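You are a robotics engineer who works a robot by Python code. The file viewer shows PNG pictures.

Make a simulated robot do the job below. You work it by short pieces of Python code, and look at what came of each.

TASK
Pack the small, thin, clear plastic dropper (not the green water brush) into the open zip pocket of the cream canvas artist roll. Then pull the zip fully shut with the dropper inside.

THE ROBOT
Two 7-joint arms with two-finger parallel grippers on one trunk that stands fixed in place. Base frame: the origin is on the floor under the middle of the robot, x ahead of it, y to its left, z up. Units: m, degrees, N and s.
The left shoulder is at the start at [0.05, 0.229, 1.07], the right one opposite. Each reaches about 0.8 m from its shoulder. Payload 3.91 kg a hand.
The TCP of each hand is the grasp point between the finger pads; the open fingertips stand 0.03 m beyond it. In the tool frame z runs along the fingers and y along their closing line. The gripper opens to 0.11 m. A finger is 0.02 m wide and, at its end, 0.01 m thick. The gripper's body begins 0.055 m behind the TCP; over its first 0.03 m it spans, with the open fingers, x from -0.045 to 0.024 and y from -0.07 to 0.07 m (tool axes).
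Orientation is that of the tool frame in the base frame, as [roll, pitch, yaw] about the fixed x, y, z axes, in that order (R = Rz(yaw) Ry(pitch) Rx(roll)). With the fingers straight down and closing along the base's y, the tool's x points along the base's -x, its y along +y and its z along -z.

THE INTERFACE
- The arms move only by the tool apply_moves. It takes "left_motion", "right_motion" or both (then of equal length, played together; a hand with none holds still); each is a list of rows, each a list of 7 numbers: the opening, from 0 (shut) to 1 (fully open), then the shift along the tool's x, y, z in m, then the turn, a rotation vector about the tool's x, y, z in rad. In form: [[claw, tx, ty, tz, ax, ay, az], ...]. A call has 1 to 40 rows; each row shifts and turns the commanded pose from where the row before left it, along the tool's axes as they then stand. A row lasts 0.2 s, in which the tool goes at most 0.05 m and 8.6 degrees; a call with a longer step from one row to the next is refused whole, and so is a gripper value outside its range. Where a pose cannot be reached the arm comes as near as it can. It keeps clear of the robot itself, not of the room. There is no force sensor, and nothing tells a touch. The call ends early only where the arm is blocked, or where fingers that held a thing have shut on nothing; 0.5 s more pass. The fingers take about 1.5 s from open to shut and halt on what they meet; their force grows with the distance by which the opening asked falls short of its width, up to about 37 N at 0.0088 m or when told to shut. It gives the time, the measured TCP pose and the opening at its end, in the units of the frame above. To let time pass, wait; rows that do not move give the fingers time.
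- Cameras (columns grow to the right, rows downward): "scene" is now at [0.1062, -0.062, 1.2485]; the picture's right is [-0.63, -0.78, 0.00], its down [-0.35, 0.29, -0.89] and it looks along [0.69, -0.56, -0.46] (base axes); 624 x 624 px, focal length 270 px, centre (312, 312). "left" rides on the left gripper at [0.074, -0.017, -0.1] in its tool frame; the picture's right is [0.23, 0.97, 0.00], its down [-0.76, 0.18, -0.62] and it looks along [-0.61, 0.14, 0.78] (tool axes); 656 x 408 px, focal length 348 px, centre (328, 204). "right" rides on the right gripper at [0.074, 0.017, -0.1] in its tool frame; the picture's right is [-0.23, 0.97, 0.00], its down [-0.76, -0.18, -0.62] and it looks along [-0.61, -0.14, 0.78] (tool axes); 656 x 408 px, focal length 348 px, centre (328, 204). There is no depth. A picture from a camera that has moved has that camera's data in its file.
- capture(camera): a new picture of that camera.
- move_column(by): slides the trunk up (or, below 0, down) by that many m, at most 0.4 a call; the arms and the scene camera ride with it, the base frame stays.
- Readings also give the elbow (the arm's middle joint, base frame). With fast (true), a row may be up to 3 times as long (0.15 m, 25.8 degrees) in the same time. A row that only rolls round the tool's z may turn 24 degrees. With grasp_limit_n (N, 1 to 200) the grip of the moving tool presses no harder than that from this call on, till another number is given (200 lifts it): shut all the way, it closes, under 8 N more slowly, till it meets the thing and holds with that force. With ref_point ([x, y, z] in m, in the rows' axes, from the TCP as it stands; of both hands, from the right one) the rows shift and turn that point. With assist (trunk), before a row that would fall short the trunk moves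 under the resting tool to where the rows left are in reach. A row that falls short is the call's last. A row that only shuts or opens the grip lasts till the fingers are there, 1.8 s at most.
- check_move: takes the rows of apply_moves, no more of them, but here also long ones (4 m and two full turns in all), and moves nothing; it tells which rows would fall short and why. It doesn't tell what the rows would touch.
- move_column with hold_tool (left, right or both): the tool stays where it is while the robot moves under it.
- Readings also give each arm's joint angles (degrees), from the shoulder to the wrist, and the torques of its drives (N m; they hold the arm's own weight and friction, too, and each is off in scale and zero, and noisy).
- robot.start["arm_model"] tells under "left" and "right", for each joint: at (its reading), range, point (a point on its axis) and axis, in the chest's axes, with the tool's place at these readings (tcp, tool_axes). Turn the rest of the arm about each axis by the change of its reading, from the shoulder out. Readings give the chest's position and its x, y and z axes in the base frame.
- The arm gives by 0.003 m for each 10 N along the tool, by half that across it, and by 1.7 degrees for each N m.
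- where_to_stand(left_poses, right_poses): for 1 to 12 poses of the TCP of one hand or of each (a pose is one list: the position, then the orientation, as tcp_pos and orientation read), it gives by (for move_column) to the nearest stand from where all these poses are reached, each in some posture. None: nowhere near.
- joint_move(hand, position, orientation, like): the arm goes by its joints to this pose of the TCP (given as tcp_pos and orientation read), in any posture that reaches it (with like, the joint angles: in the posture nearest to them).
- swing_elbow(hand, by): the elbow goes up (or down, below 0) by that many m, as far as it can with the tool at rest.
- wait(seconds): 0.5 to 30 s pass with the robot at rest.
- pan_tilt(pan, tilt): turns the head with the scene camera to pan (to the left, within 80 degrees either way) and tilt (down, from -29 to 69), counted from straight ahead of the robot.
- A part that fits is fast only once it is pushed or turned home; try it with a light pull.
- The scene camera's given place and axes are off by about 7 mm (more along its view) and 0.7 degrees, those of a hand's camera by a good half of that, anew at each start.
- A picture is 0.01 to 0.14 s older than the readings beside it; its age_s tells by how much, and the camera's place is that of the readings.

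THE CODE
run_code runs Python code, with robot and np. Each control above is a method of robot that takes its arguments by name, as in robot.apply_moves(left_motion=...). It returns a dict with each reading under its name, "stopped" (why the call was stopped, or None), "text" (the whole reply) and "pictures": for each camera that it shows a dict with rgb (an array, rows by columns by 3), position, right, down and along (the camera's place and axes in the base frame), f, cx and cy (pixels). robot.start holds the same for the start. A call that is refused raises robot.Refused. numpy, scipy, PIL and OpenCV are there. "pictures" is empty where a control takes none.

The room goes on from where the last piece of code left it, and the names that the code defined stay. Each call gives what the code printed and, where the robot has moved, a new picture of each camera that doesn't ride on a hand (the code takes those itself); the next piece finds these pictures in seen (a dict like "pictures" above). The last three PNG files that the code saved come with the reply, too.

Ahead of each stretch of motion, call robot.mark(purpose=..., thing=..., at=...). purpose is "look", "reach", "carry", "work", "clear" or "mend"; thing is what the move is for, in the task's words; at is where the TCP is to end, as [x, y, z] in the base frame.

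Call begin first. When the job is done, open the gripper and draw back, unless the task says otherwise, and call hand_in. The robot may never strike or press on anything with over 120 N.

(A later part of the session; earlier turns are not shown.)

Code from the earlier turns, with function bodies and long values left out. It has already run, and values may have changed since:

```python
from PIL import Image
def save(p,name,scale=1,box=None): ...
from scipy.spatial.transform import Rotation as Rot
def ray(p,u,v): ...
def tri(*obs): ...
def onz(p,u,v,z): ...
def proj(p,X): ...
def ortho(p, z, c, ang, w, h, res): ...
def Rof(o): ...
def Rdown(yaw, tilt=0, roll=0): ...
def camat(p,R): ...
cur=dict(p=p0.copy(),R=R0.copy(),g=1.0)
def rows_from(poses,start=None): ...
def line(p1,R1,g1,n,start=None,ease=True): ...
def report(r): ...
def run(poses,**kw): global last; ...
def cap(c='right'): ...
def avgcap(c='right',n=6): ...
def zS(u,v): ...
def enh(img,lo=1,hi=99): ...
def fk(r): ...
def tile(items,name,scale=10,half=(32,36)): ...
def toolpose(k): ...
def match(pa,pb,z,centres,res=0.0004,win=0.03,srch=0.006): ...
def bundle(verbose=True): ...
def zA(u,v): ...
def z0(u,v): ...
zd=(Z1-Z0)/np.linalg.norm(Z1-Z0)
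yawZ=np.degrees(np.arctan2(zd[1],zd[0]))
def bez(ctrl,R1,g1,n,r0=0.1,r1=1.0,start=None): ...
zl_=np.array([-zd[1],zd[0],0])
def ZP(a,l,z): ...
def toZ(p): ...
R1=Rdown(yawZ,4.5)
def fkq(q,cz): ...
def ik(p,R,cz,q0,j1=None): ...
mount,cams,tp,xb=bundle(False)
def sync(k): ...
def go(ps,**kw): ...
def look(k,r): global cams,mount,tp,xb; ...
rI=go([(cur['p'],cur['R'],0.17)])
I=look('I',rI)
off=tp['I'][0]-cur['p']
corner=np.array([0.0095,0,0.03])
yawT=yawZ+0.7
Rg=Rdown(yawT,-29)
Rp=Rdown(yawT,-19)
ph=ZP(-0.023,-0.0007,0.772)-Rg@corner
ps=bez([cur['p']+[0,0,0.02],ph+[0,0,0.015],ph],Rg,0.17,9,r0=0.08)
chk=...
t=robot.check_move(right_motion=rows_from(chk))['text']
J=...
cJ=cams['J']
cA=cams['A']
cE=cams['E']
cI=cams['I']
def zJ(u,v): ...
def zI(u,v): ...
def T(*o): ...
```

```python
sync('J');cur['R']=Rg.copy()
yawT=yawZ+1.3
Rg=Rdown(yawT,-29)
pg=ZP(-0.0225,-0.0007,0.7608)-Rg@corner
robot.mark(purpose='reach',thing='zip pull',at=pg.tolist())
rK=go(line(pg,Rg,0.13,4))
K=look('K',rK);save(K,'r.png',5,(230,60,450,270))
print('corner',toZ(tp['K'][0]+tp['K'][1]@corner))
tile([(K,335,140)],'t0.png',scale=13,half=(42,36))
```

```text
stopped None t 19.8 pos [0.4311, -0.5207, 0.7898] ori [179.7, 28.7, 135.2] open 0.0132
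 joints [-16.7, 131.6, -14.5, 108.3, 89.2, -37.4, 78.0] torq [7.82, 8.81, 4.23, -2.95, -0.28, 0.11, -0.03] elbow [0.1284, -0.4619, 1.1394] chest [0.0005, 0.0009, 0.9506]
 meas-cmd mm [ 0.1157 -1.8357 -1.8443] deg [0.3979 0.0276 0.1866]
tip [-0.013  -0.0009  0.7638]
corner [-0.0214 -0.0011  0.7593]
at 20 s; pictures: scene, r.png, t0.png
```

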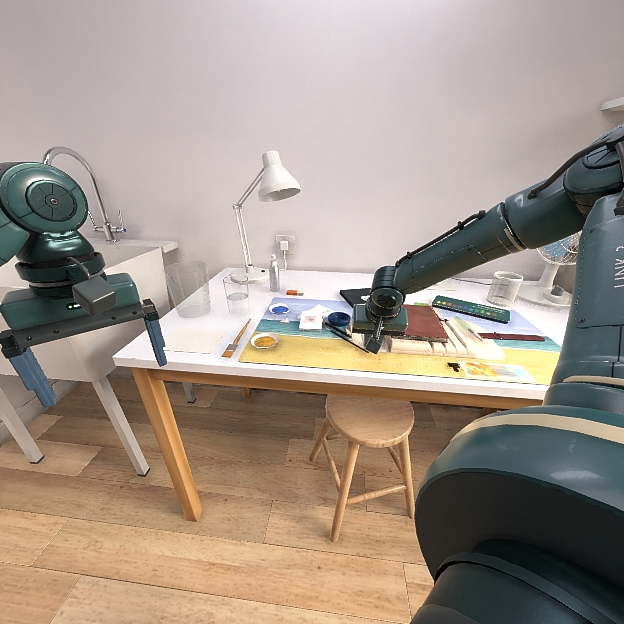

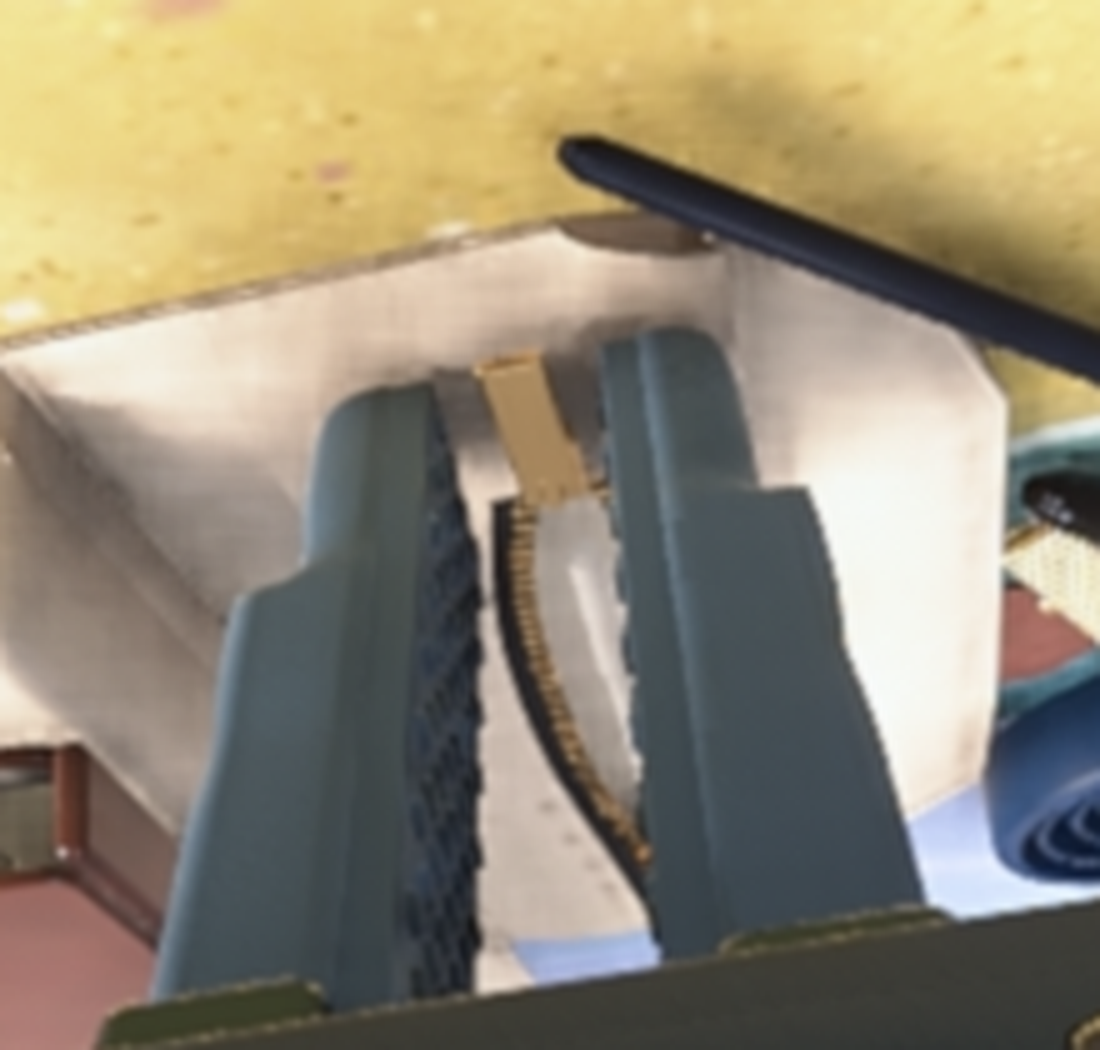

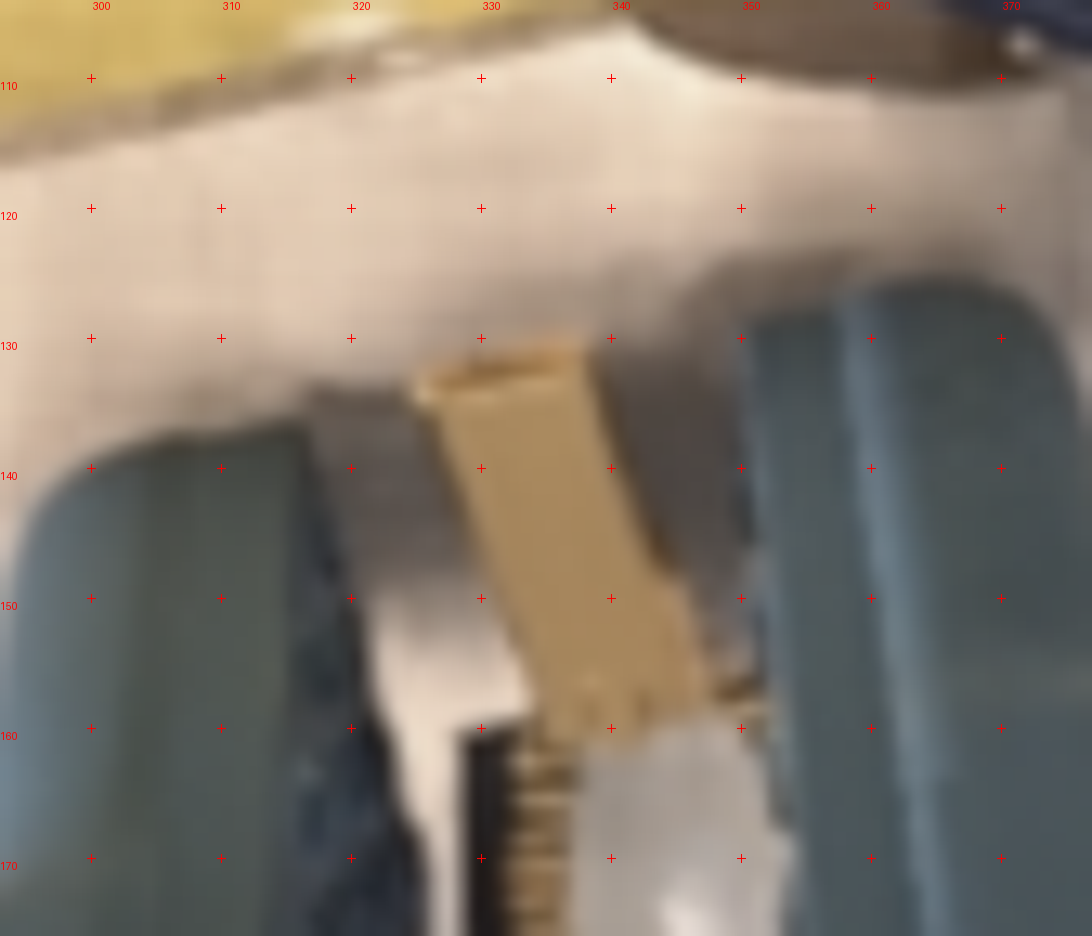

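```python
robot.mark(purpose='reach',thing='zip pull',at=pg.tolist())
rL=go([(cur['p'],cur['R'],0.0)],grasp_limit_n=25)
L=look('L',rL);save(L,'r.png',5,(230,60,450,270));save(L,'r2.png',2)
print('corner',toZ(tp['L'][0]+tp['L'][1]@corner))
SL=avgcap('scene')
```

```text
stopped None t 20.7 pos [0.4311, -0.5206, 0.7897] ori [179.7, 28.7, 135.2] open 0.0043
 joints [-16.7, 131.6, -14.5, 108.3, 89.2, -37.4, 78.0] torq [7.77, 9.02, 4.31, -3.07, -0.25, 0.13, -0.01] elbow [0.1284, -0.4619, 1.1394] chest [0.0005, 0.0009, 0.9506]
 meas-cmd mm [ 0.1157 -1.7357 -1.9443] deg [0.3979 0.0276 0.1866]
tip [-0.0131 -0.0009  0.7638]
corner [-0.0214 -0.0011  0.7592]
at 21 s; pictures: scene, r.png, r2.png
```

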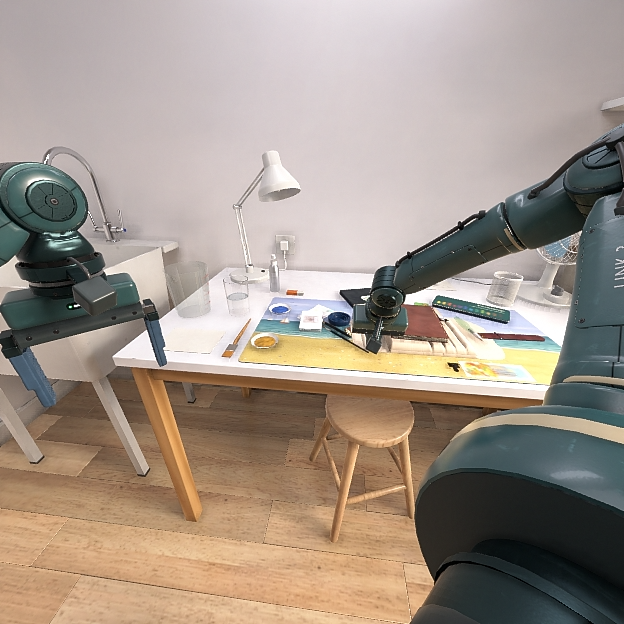

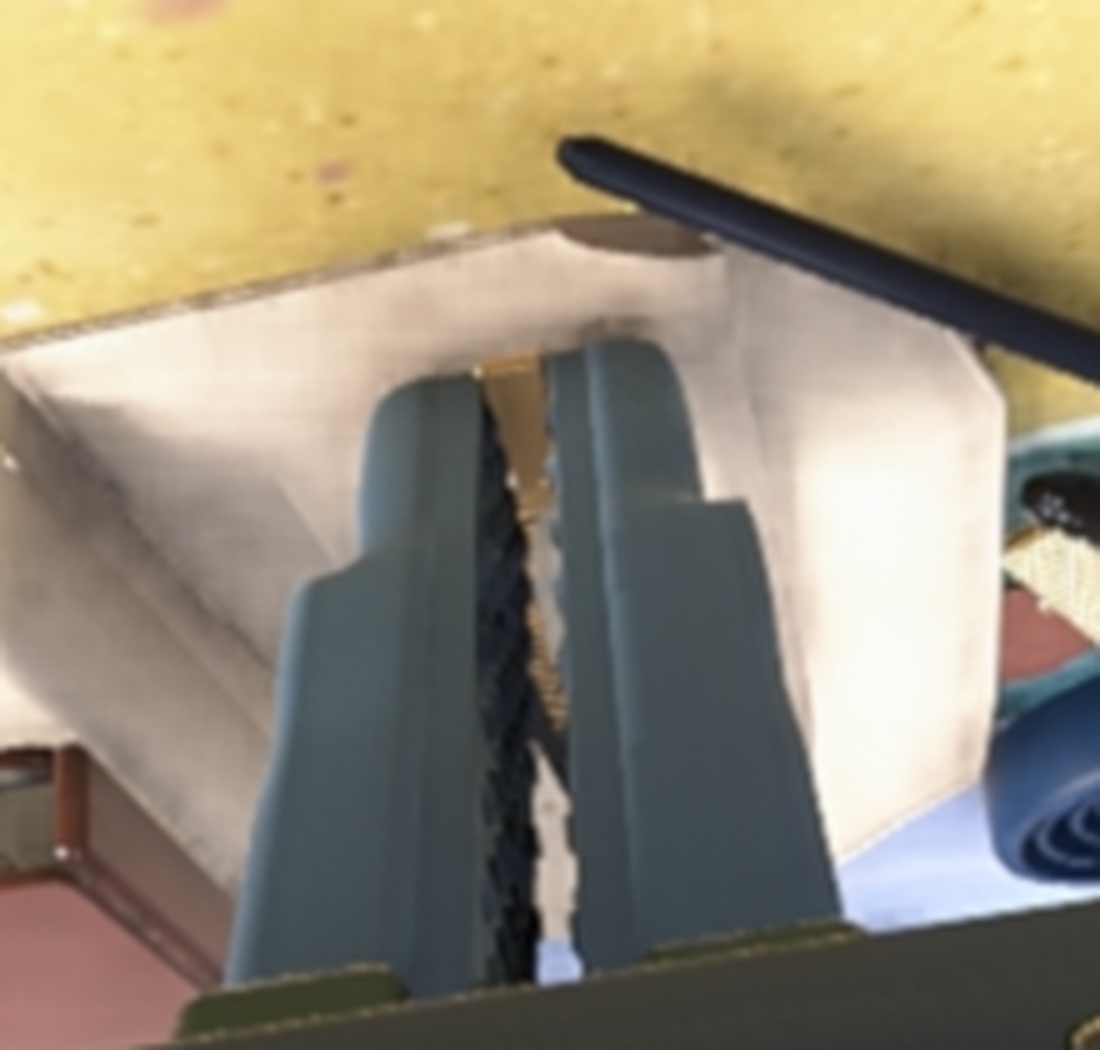

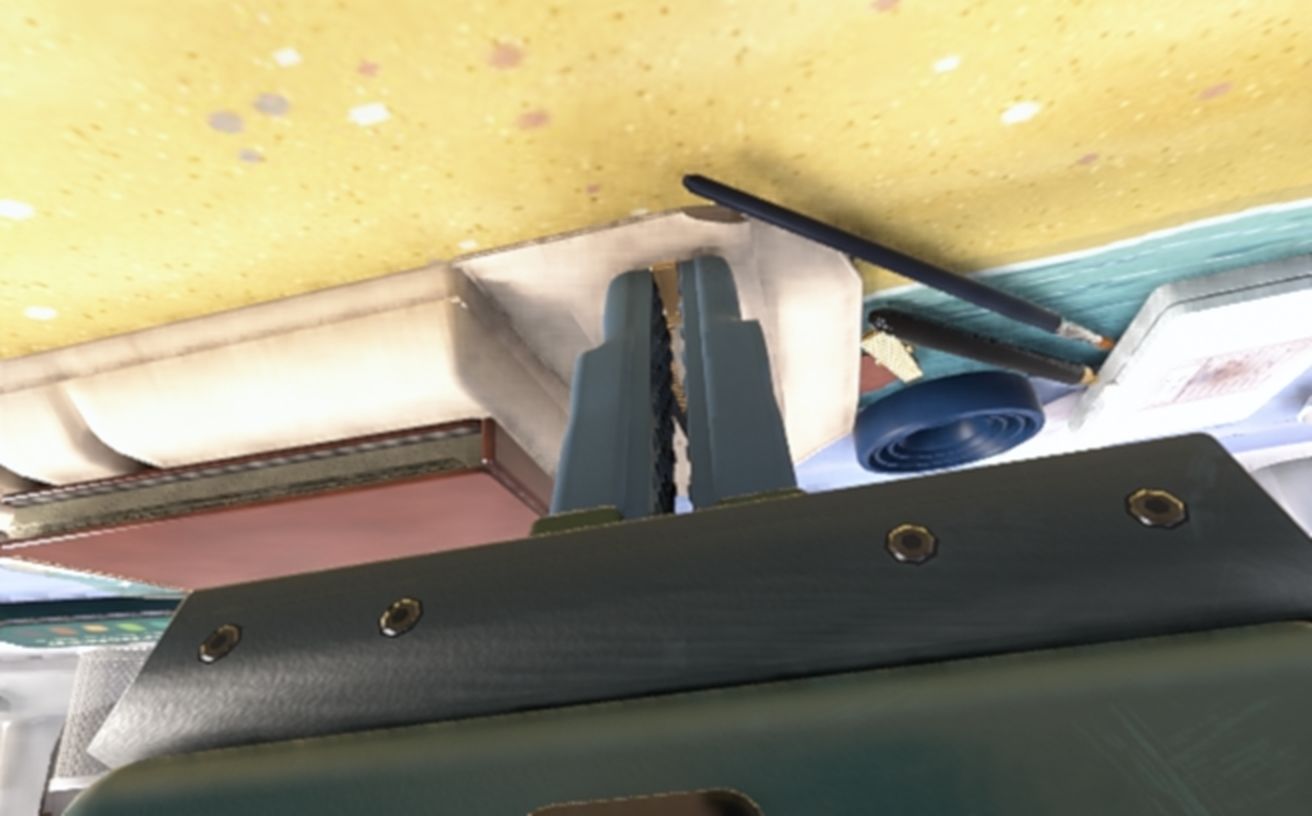

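```python
sync('L')
hz=toZ(tp['L'][0]+tp['L'][1]@[0,0,0.03])
hinge0=ZP(-0.004,-0.0007,0.762)
hT=cur['R'].T@(hinge0-cur['p']);Rbase=cur['R'].copy()
Lz=0.148
def zpose(s,raise_):
    u=np.clip(s/Lz,0,1)
    lat=4*0.0007*u*(1-u)+0.0005*u
    R=Rot.from_euler('z',-2.0*u,degrees=True).as_matrix()@Rbase@Rot.from_euler('y',raise_,degrees=True).as_matrix()
    h=hinge0+zd*s+zl_*lat
    return (h-R@hT,R,0.0)
ss=[0,0.0005,0.002,0.005,0.010,0.016,0.023,0.030,0.035];rr=[2.5,5.5,8,9.5,10,10,10,10,10]
ps=[zpose(s,r_) for s,r_ in zip(ss,rr)]
t=robot.check_move(right_motion=rows_from(ps+[zpose(s,10) for s in np.arange(0.042,0.156,0.007)]))['text'];print(t)
if 'every row is in reach' in t:
    robot.mark(purpose='work',thing='zip',at=zpose(0.146,10)[0].tolist())
    rM=go(ps)
    Mi=look('M',rM);save(Mi,'r.png',5,(230,30,450,240));save(Mi,'r2.png',2)
    print('corner',toZ(tp['M'][0]+tp['M'][1]@corner),'hinge',toZ(tp['M'][0]+tp['M'][1]@hT))
```

```text
every row is in reach
stopped None t 22.9 pos [0.4591, -0.5471, 0.794] ori [-179.8, 18.7, 134.5] open 0.0048
 joints [-25.7, 125.6, -2.2, 90.4, 108.9, -50.0, 53.9] torq [9.57, 9.92, 6.31, -3.5, 0.09, 0.74, -0.04] elbow [0.1461, -0.4789, 1.103] chest [0.0005, 0.0008, 0.9506]
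 meas-cmd mm [-0.9071  1.3902  0.2698] deg [-0.2966  0.2919 -0.3828]
tip [0.0205 0.0004 0.7658]
corner [0.0115 0.0003 0.7628] hinge [0.0292 0.0004 0.7625]
at 23 s; pictures: scene, r.png, r2.png
```

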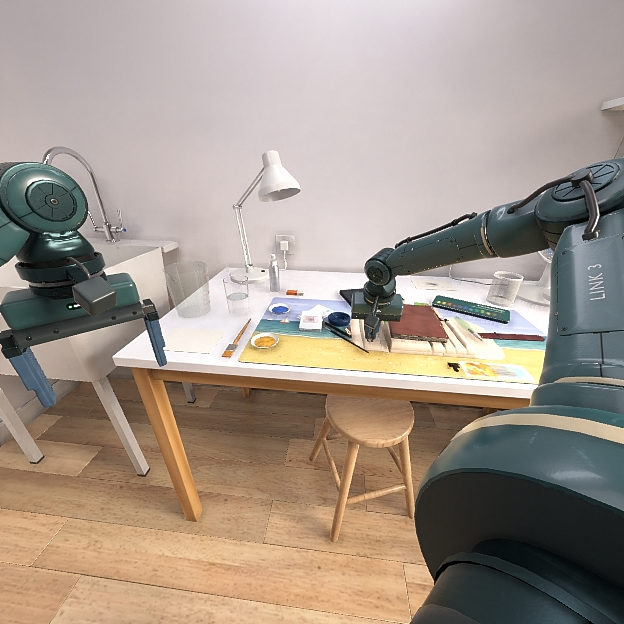

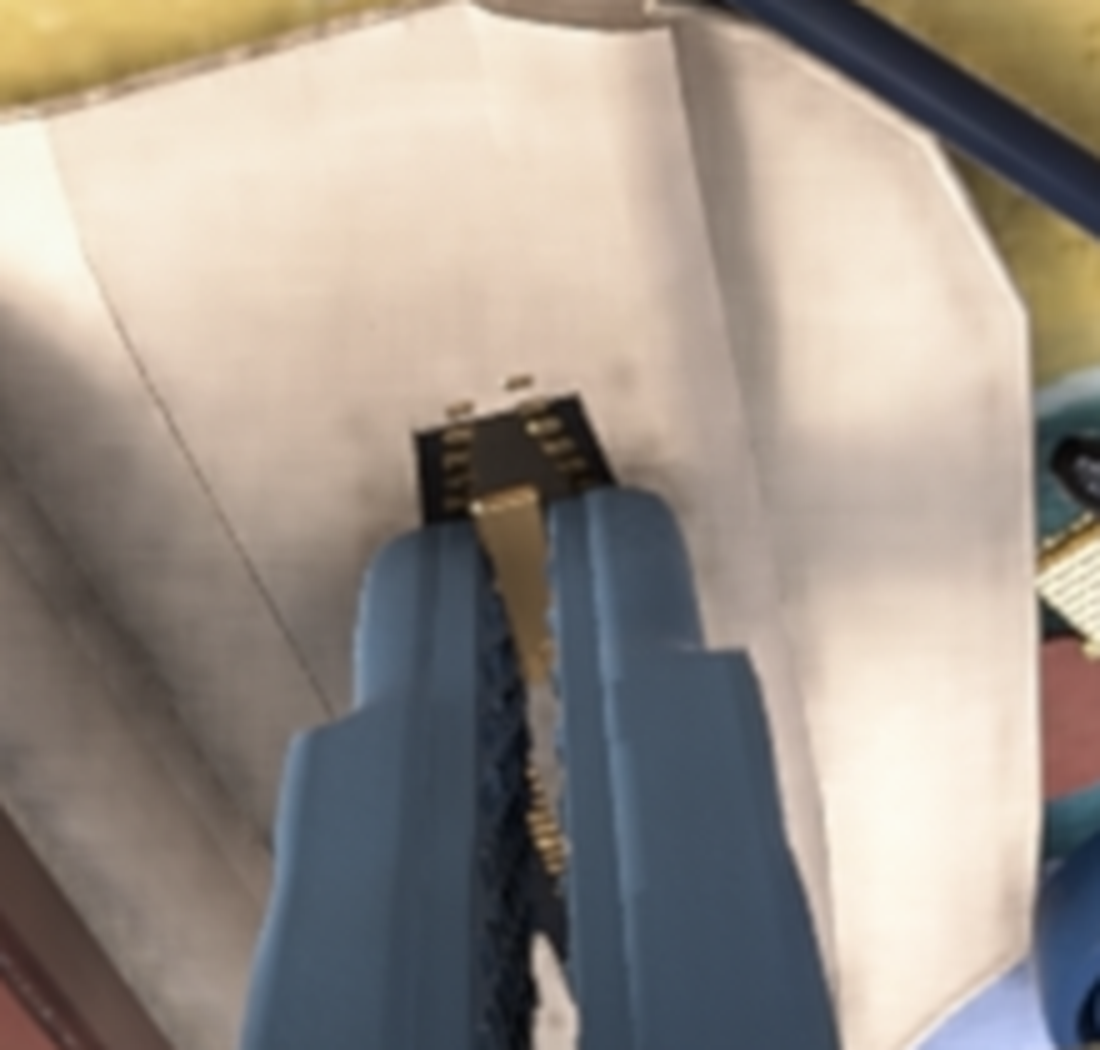

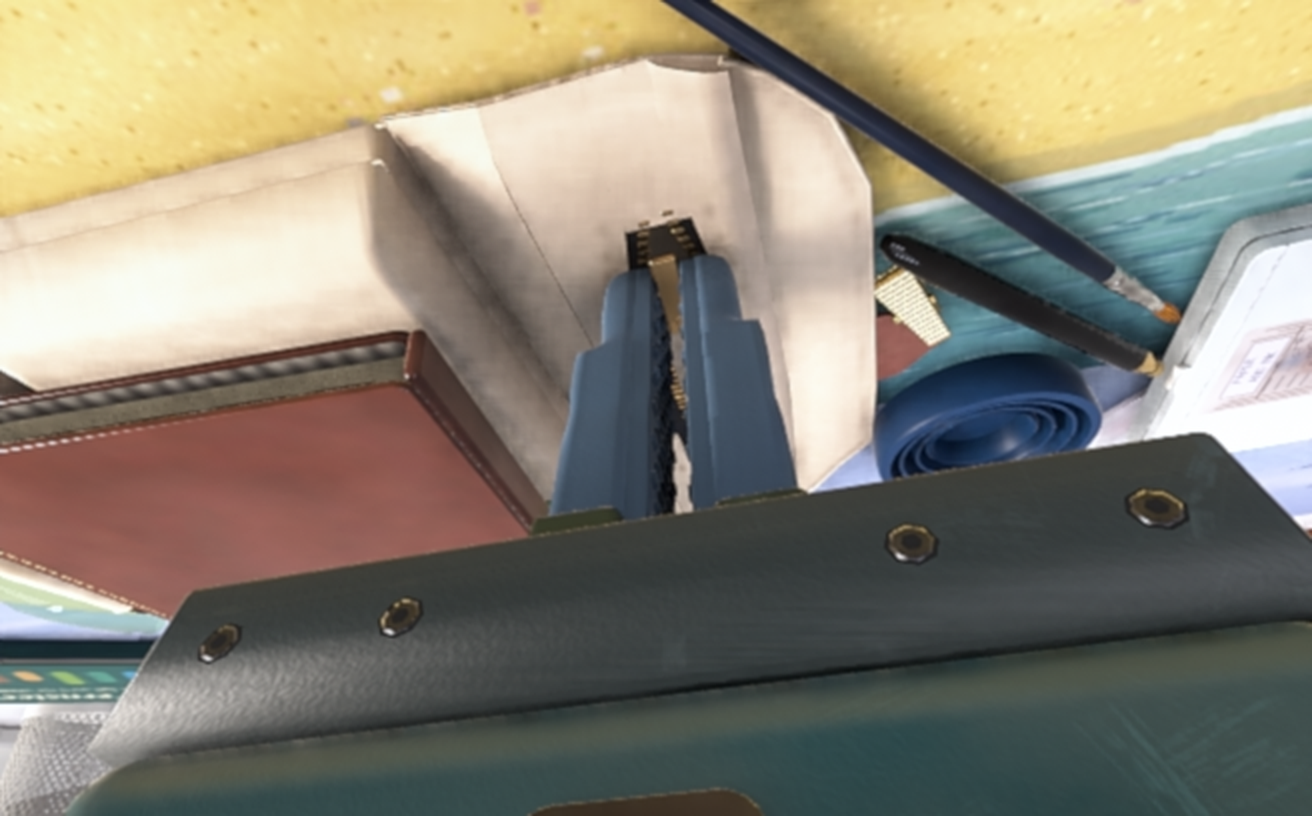

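```python
Image.fromarray(np.vstack([ortho(cams[k],0.754,ZP(0.0,-0.02,0)[:2],yawZ,0.28,0.11,0.0002) for k in ['L','M']])).save('o1.png')
cM=cams['M']
print(toZ(onz(cM,230+414/5,30+432/5,0.7598)),toZ(onz(cM,230+581/5,30+391/5,0.7598)))
SM=avgcap('scene')
a=Image.fromarray(SL['rgb']).crop((320,290,550,380)).resize((1380,540),Image.LANCZOS);b=Image.fromarray(SM['rgb']).crop((320,290,550,380)).resize((1380,540),Image.LANCZOS)
Image.fromarray(np.vstack([np.array(a),np.array(b)])).save('s.png')
```

```text
[ 0.003  -0.0064  0.7598] [0.0024 0.0078 0.7598]
at 23 s; pictures: o1.png, s.png
```

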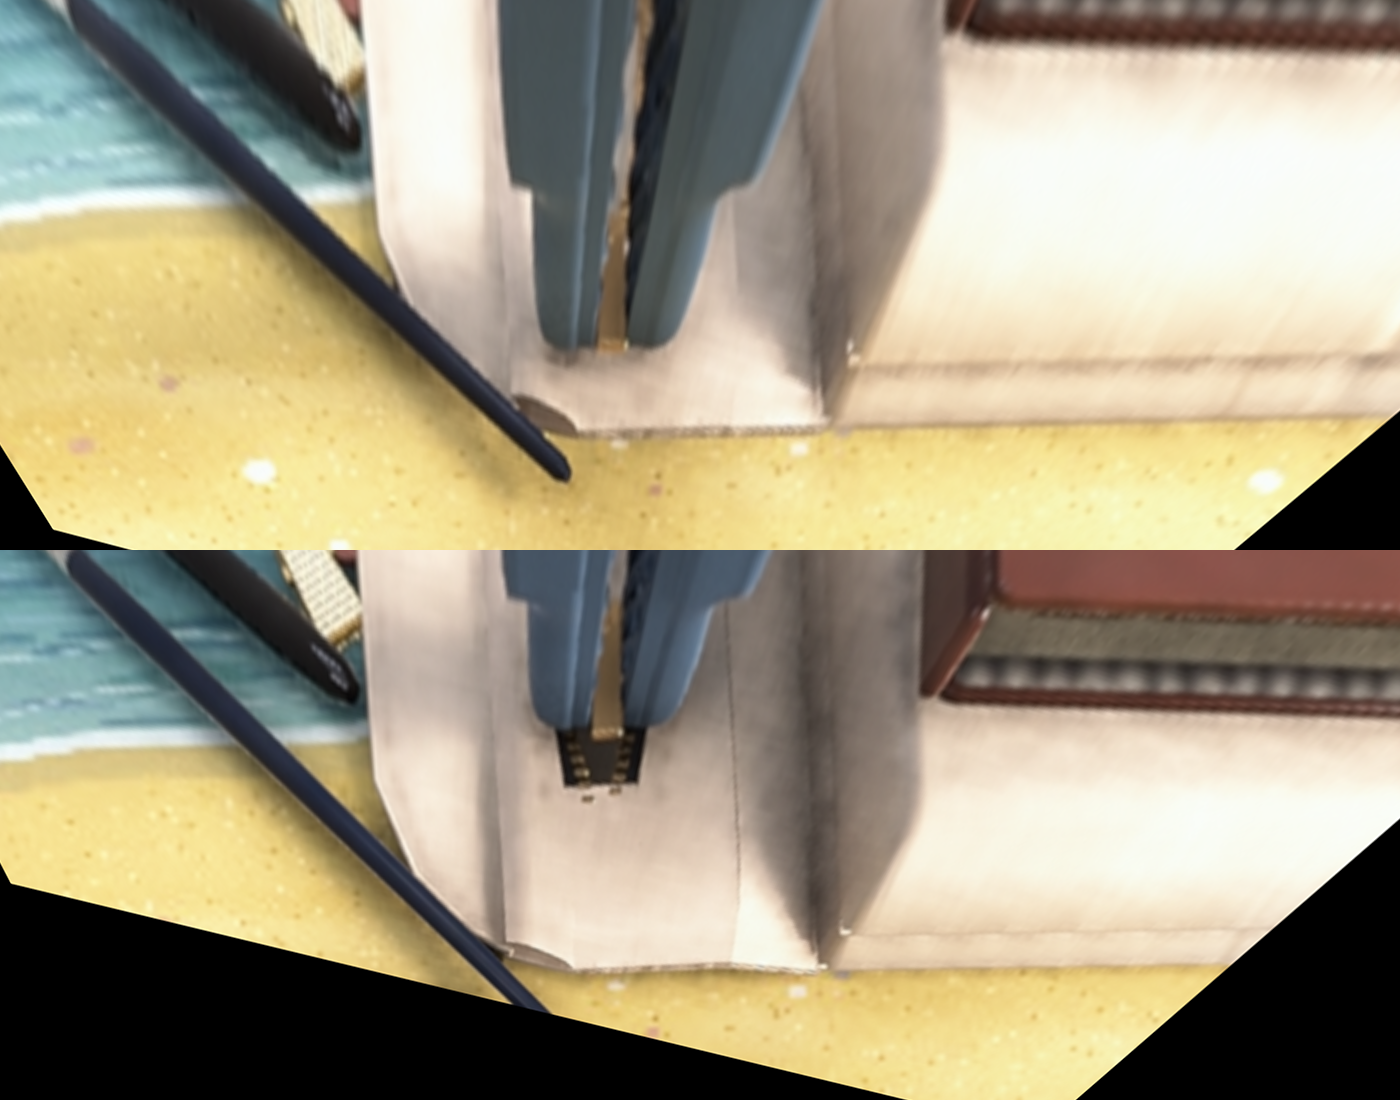

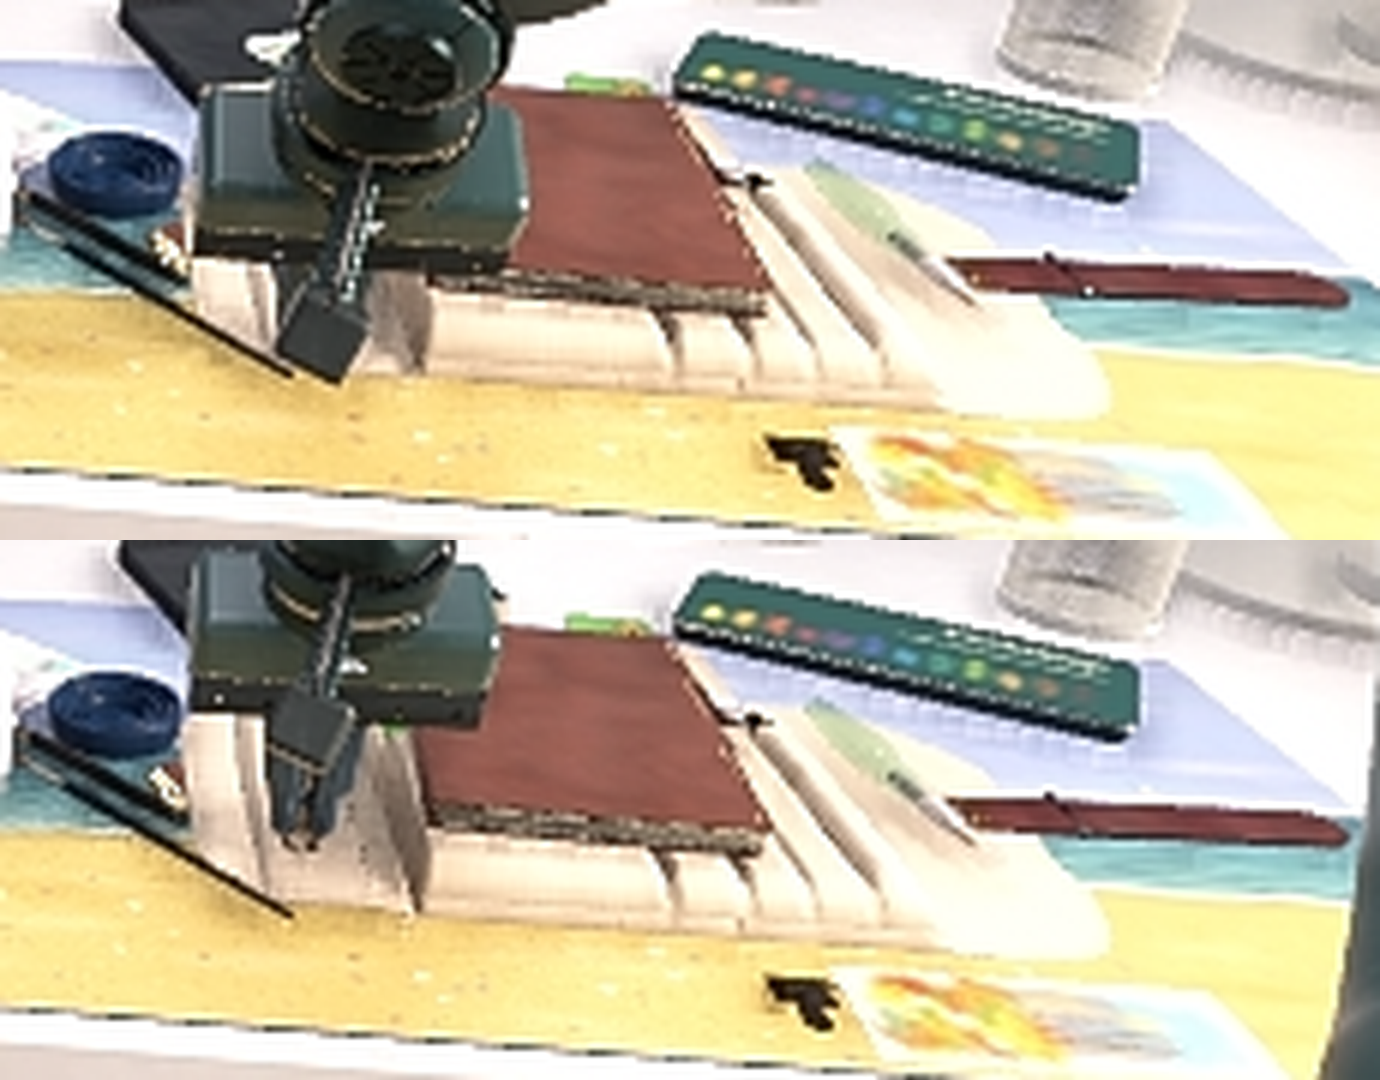

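```python
o=np.hstack([ortho(cams[k],z,ZP(0.01,0,0)[:2],yawZ,0.04,0.06,0.00007) for k,z in [('I',0.7598),('M',0.7613)]])
Image.fromarray((255*(o/255.)**0.7).astype(np.uint8)).save('o1.png')
```

```text
at 23 s; pictures: o1.png
```

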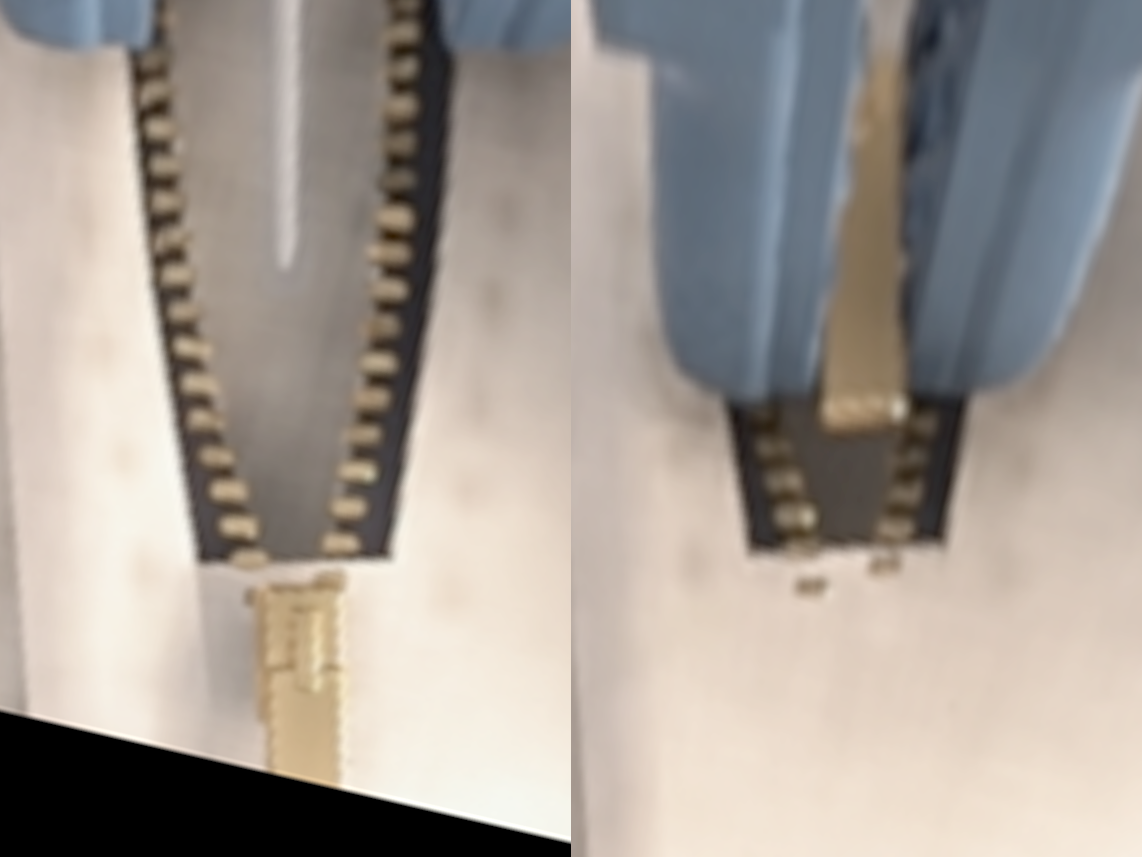

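```python
def zp2(s):
    p,R,g=zpose(s,10);return (p+[0,0,-0.0012*np.clip((s-0.035)/0.02,0,1)],R,g)
ss=[0.039,0.046,0.054,0.062,0.070,0.078,0.086,0.094,0.102,0.110,0.118,0.125,0.130]
robot.mark(purpose='work',thing='zip',at=zp2(0.148)[0].tolist())
rN=go([zp2(s) for s in ss])
N=look('N',rN);save(N,'r2.png',2)
print('corner',toZ(tp['N'][0]+tp['N'][1]@corner),'hinge',toZ(tp['N'][0]+tp['N'][1]@hT))
Image.fromarray(np.hstack([ortho(cams[k],0.7598,ZP(0.08,0,0)[:2],yawZ,0.14,0.22,0.0002) for k in ['A','N']])).save('o1.png')
```

```text
stopped None t 25.8 pos [0.5266, -0.6163, 0.7921] ori [179.8, 18.6, 133.9] open 0.0045
 joints [-51.5, 127.0, 16.4, 57.8, 122.1, -55.5, 33.5] torq [11.7, 6.25, 3.36, -4.82, -0.41, 0.37, 0.14] elbow [0.2139, -0.4733, 1.0522] chest [0.0006, 0.001, 0.9506]
 meas-cmd mm [ 0.3945  0.3251 -0.4302] deg [0.0423 0.0918 0.4292]
tip [0.1168 0.0008 0.7637]
corner [0.1078 0.0008 0.7607] hinge [0.1255 0.0008 0.7603]
at 26 s; pictures: scene, r2.png, o1.png
```

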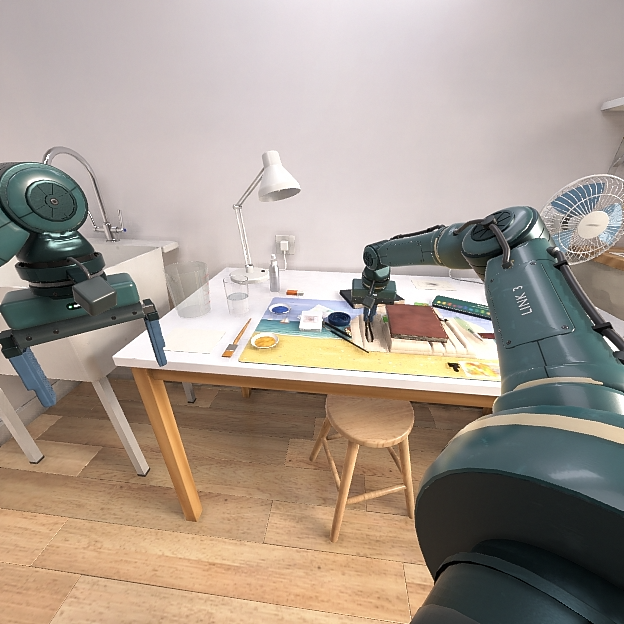

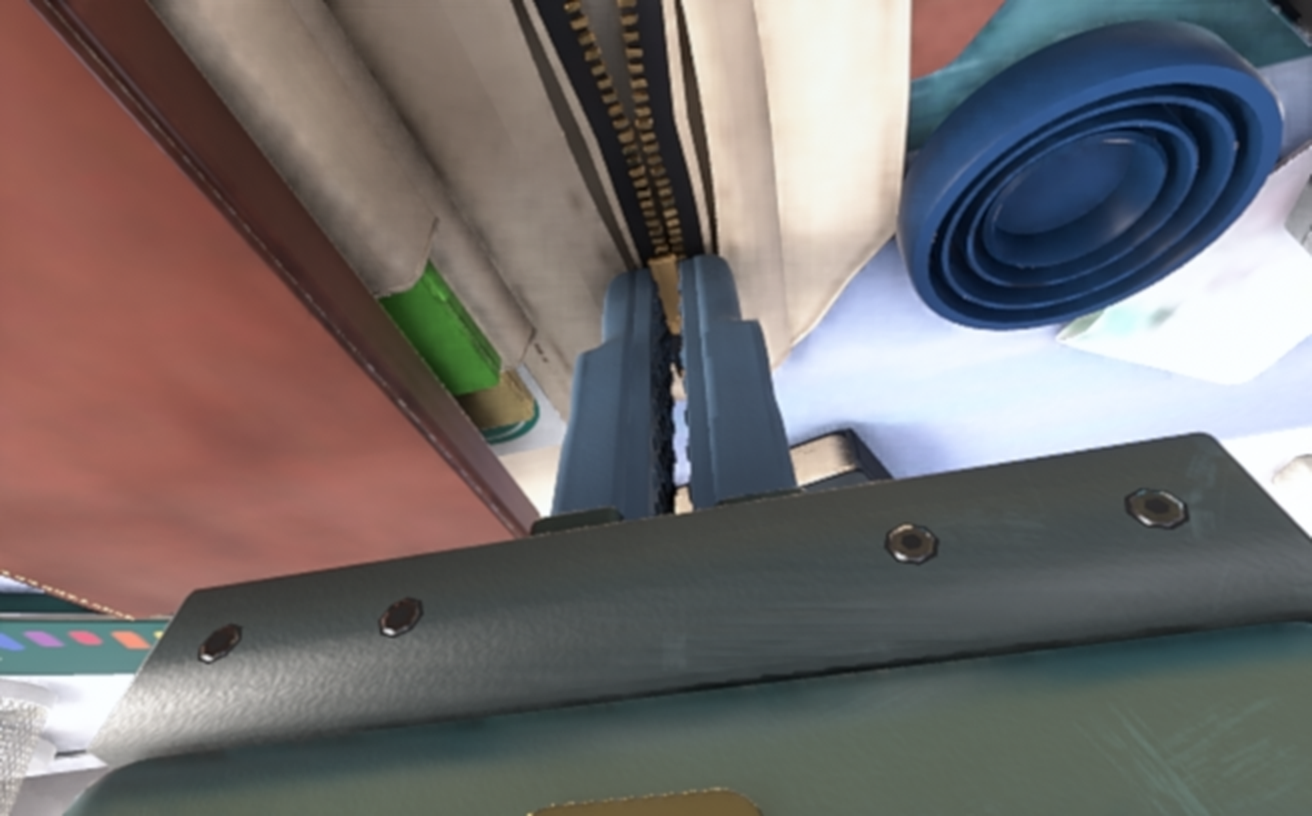

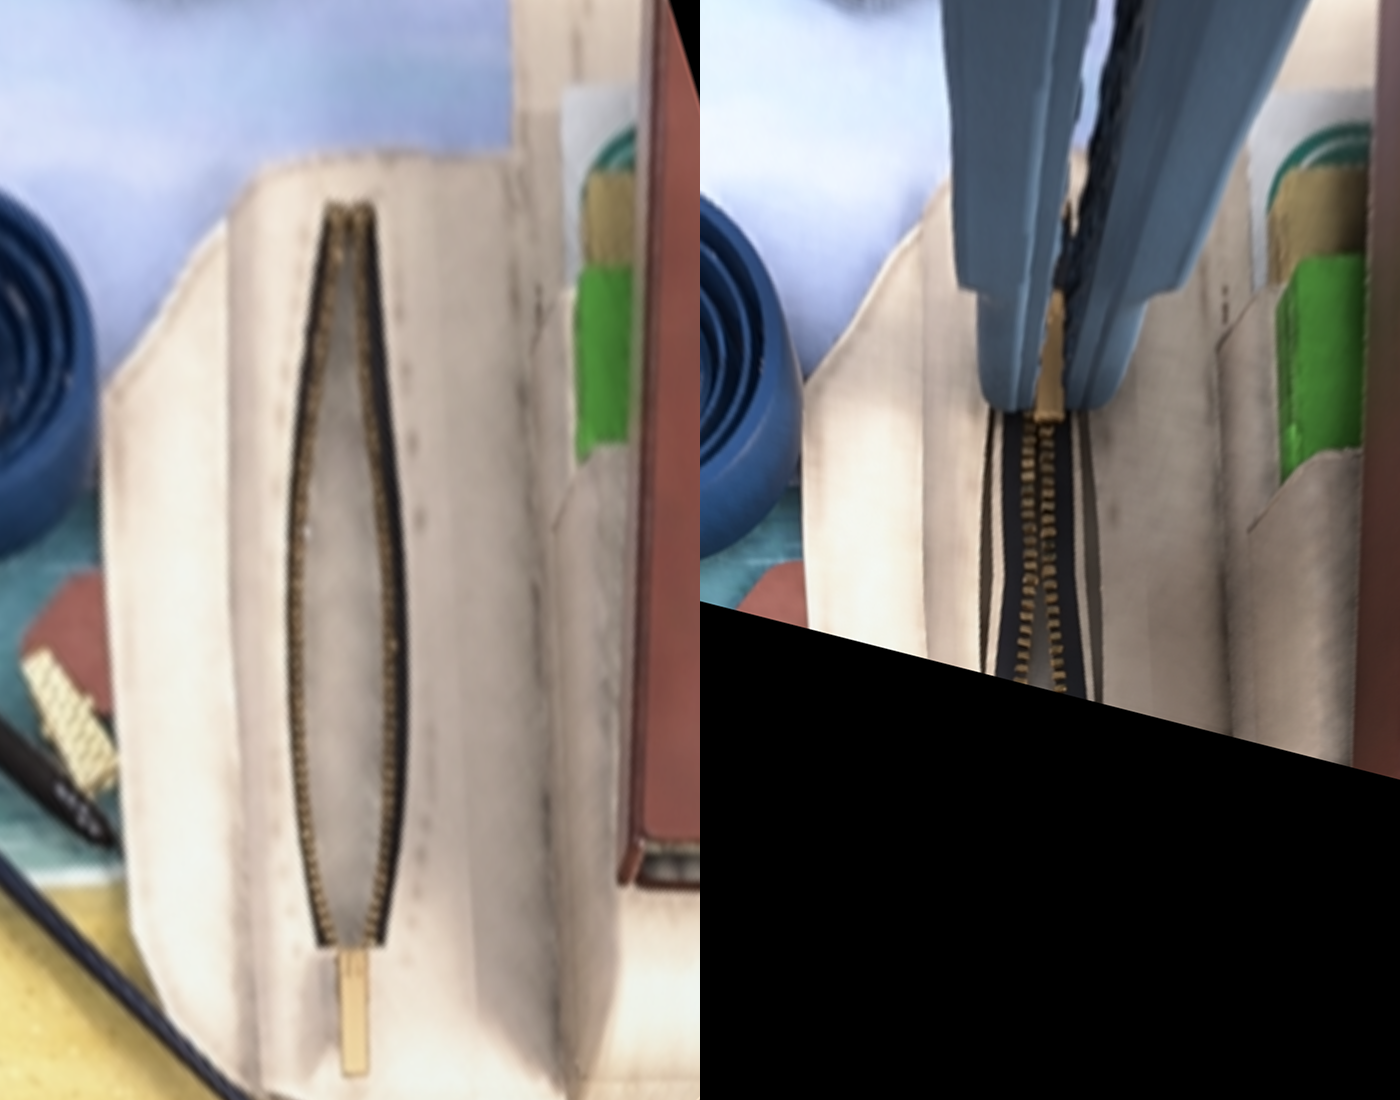

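```python
SN=avgcap('scene',8)
save(SN,'s.png',16,(340,295,405,360))
save(N,'r.png',5,(230,0,430,210))
Lf=avgcap('left');save(Lf,'l.png',2)
print(proj(Lf,ZP(0.03,0,0.76)))
```

```text
[-715.1325 -210.5037]
at 26 s; pictures: s.png, r.png, l.png
```

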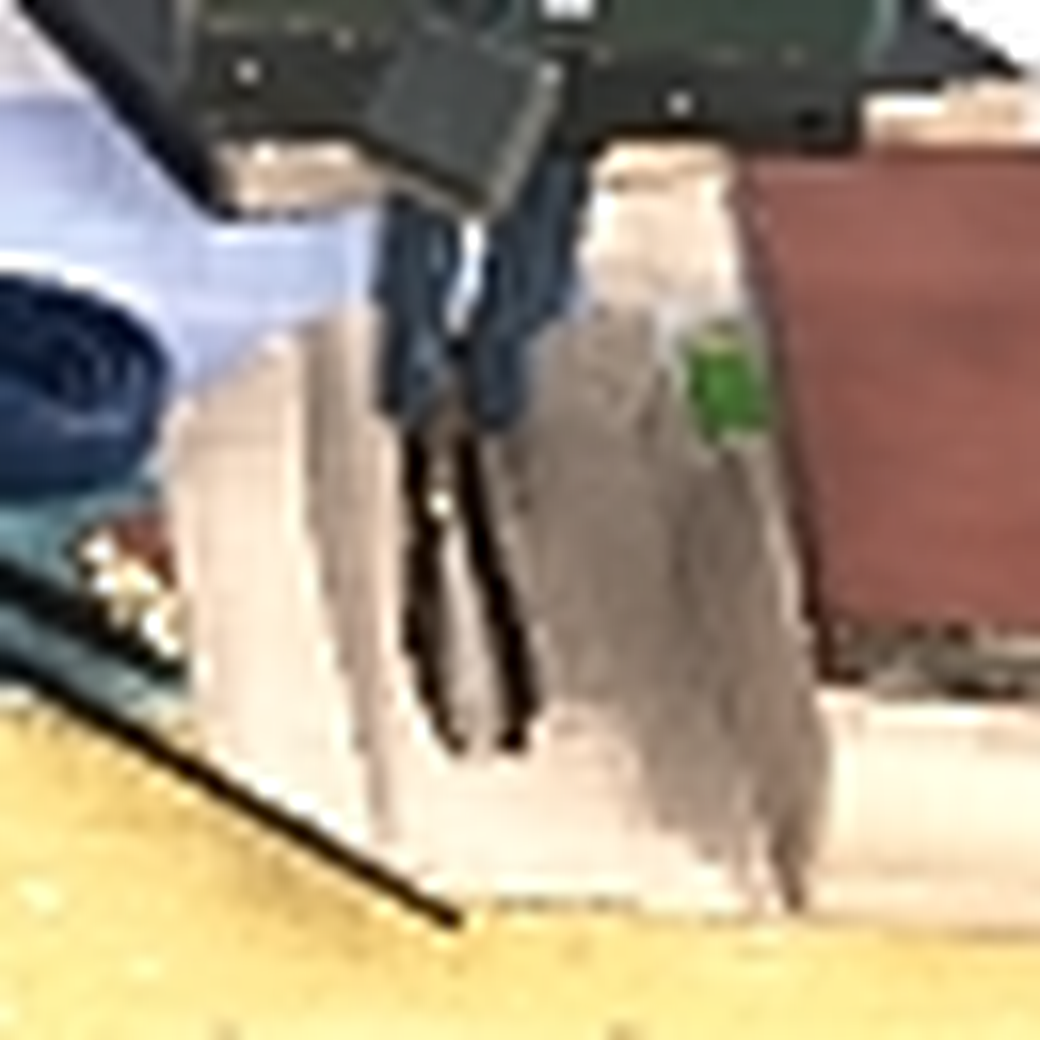

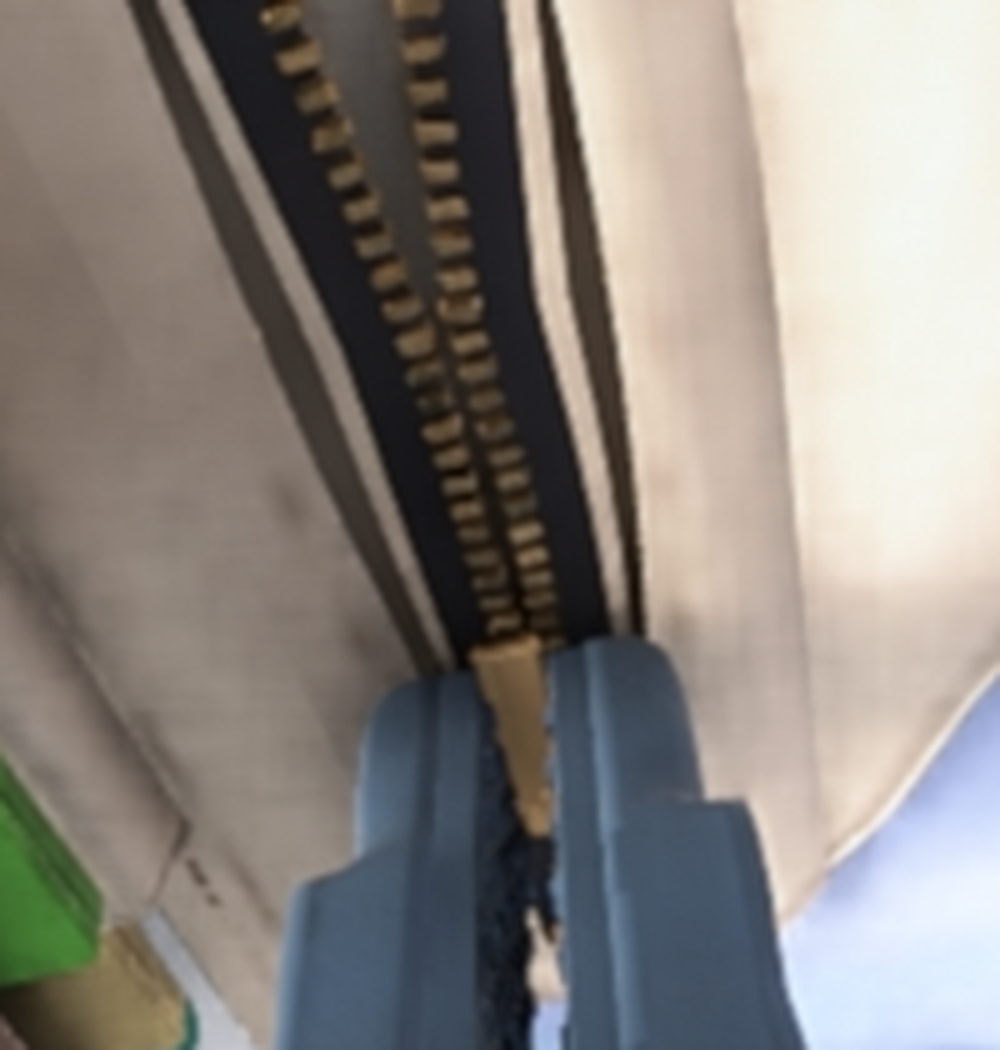

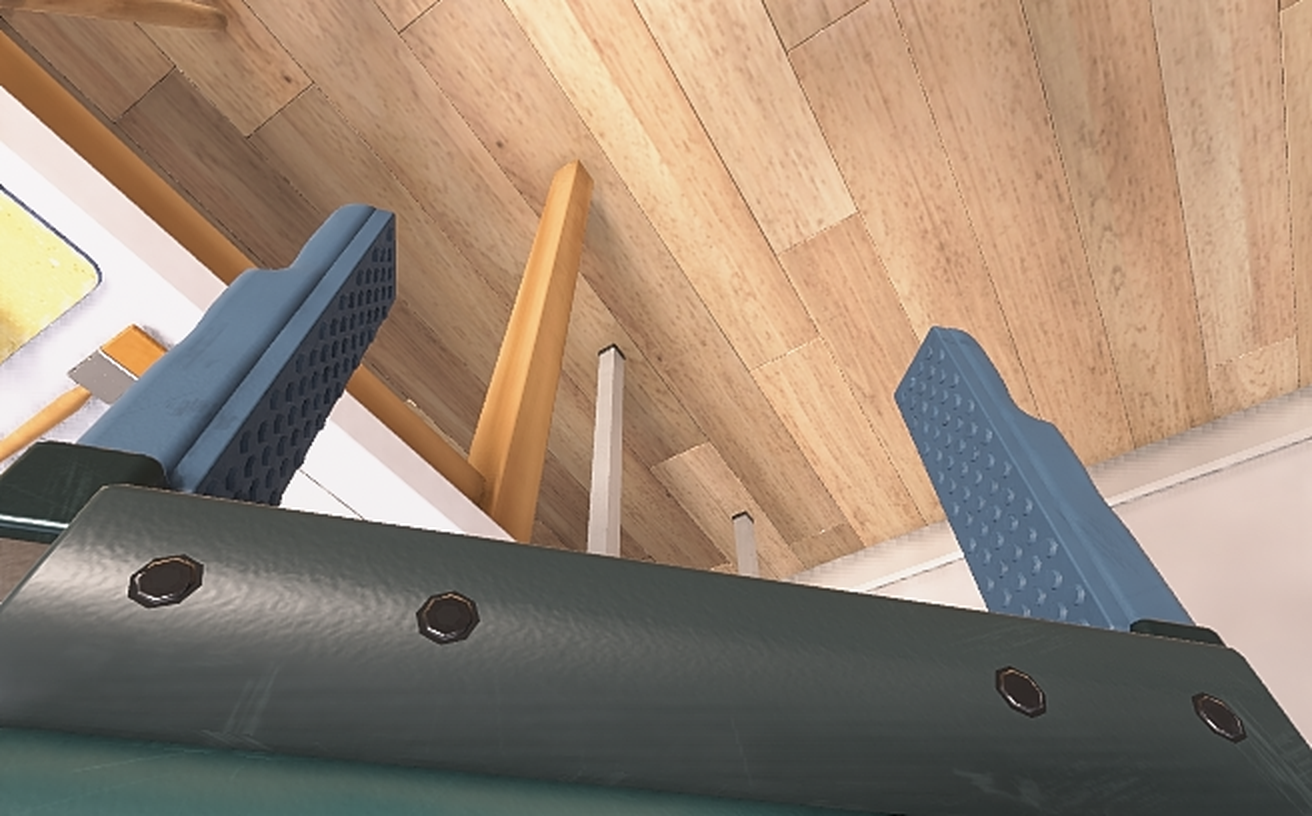

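```python
def zp3(s):
    p,R,g=zp2(s);return (p+[0,0,0.0008*np.clip((s-0.130)/0.01,0,1)],R,g)
robot.mark(purpose='work',thing='zip',at=zp3(0.148)[0].tolist())
rO=go([zp3(s) for s in (0.134,0.138,0.141,0.143)])
O=look('O',rO)
print('corner',toZ(tp['O'][0]+tp['O'][1]@corner),'hinge',toZ(tp['O'][0]+tp['O'][1]@hT))
def shifts(k0,k1):
    for nm,a,l,z in [('roll green',0.125,-0.047,0.77),('roll seam',0.115,-0.035,0.756),('flap edge',0.115,0.040,0.754),('strap',0.076,0.055,0.754),('cup',0.13,0.075,0.775),('paper',0.175,0.105,0.754)]:
        m=match(cams[k1],cams[k0],z,[ZP(a,l,0)[:2]],res=0.0002,win=0.02,srch=0.008)
        if m:
            d=np.array([-m[0][4],-m[0][3],0]);print(nm,round(m[0][2],2),'along %.1f left %.1f mm'%(d@zd*1000,d@zl_*1000))
shifts('N','O')
save(O,'r.png',5,(230,0,430,210))
Image.fromarray(np.hstack([ortho(cams[k],0.7598,ZP(0.13,0,0)[:2],yawZ,0.14,0.16,0.0002) for k in ['N','O']])).save('o1.png')
SO=avgcap('scene',8);save(SO,'s.png',12,(340,295,405,360))
```

```text
stopped None t 26.9 pos [0.534, -0.6272, 0.7919] ori [179.8, 18.9, 133.7] open 0.0045
 joints [-55.6, 128.0, 19.0, 52.0, 124.4, -56.5, 30.4] torq [12.77, 7.21, 3.44, -4.05, -0.13, 0.7, 0.25] elbow [0.2207, -0.4699, 1.0452] chest [0.0005, 0.0009, 0.9506]
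 meas-cmd mm [-1.1353 -1.1263 -1.4302] deg [-0.1751 -0.1149  0.4048]
tip [ 0.1303 -0.0007  0.764 ]
corner [ 0.1213 -0.0007  0.7609] hinge [ 0.1389 -0.0008  0.7607]
roll green 0.87 along -0.2 left -1.2 mm
roll seam 0.8 along -0.7 left -1.3 mm
cup 0.9 along 0.7 left -1.3 mm
paper 0.79 along -1.6 left -1.2 mm
at 27 s; pictures: scene, r.png, o1.png, s.png
```

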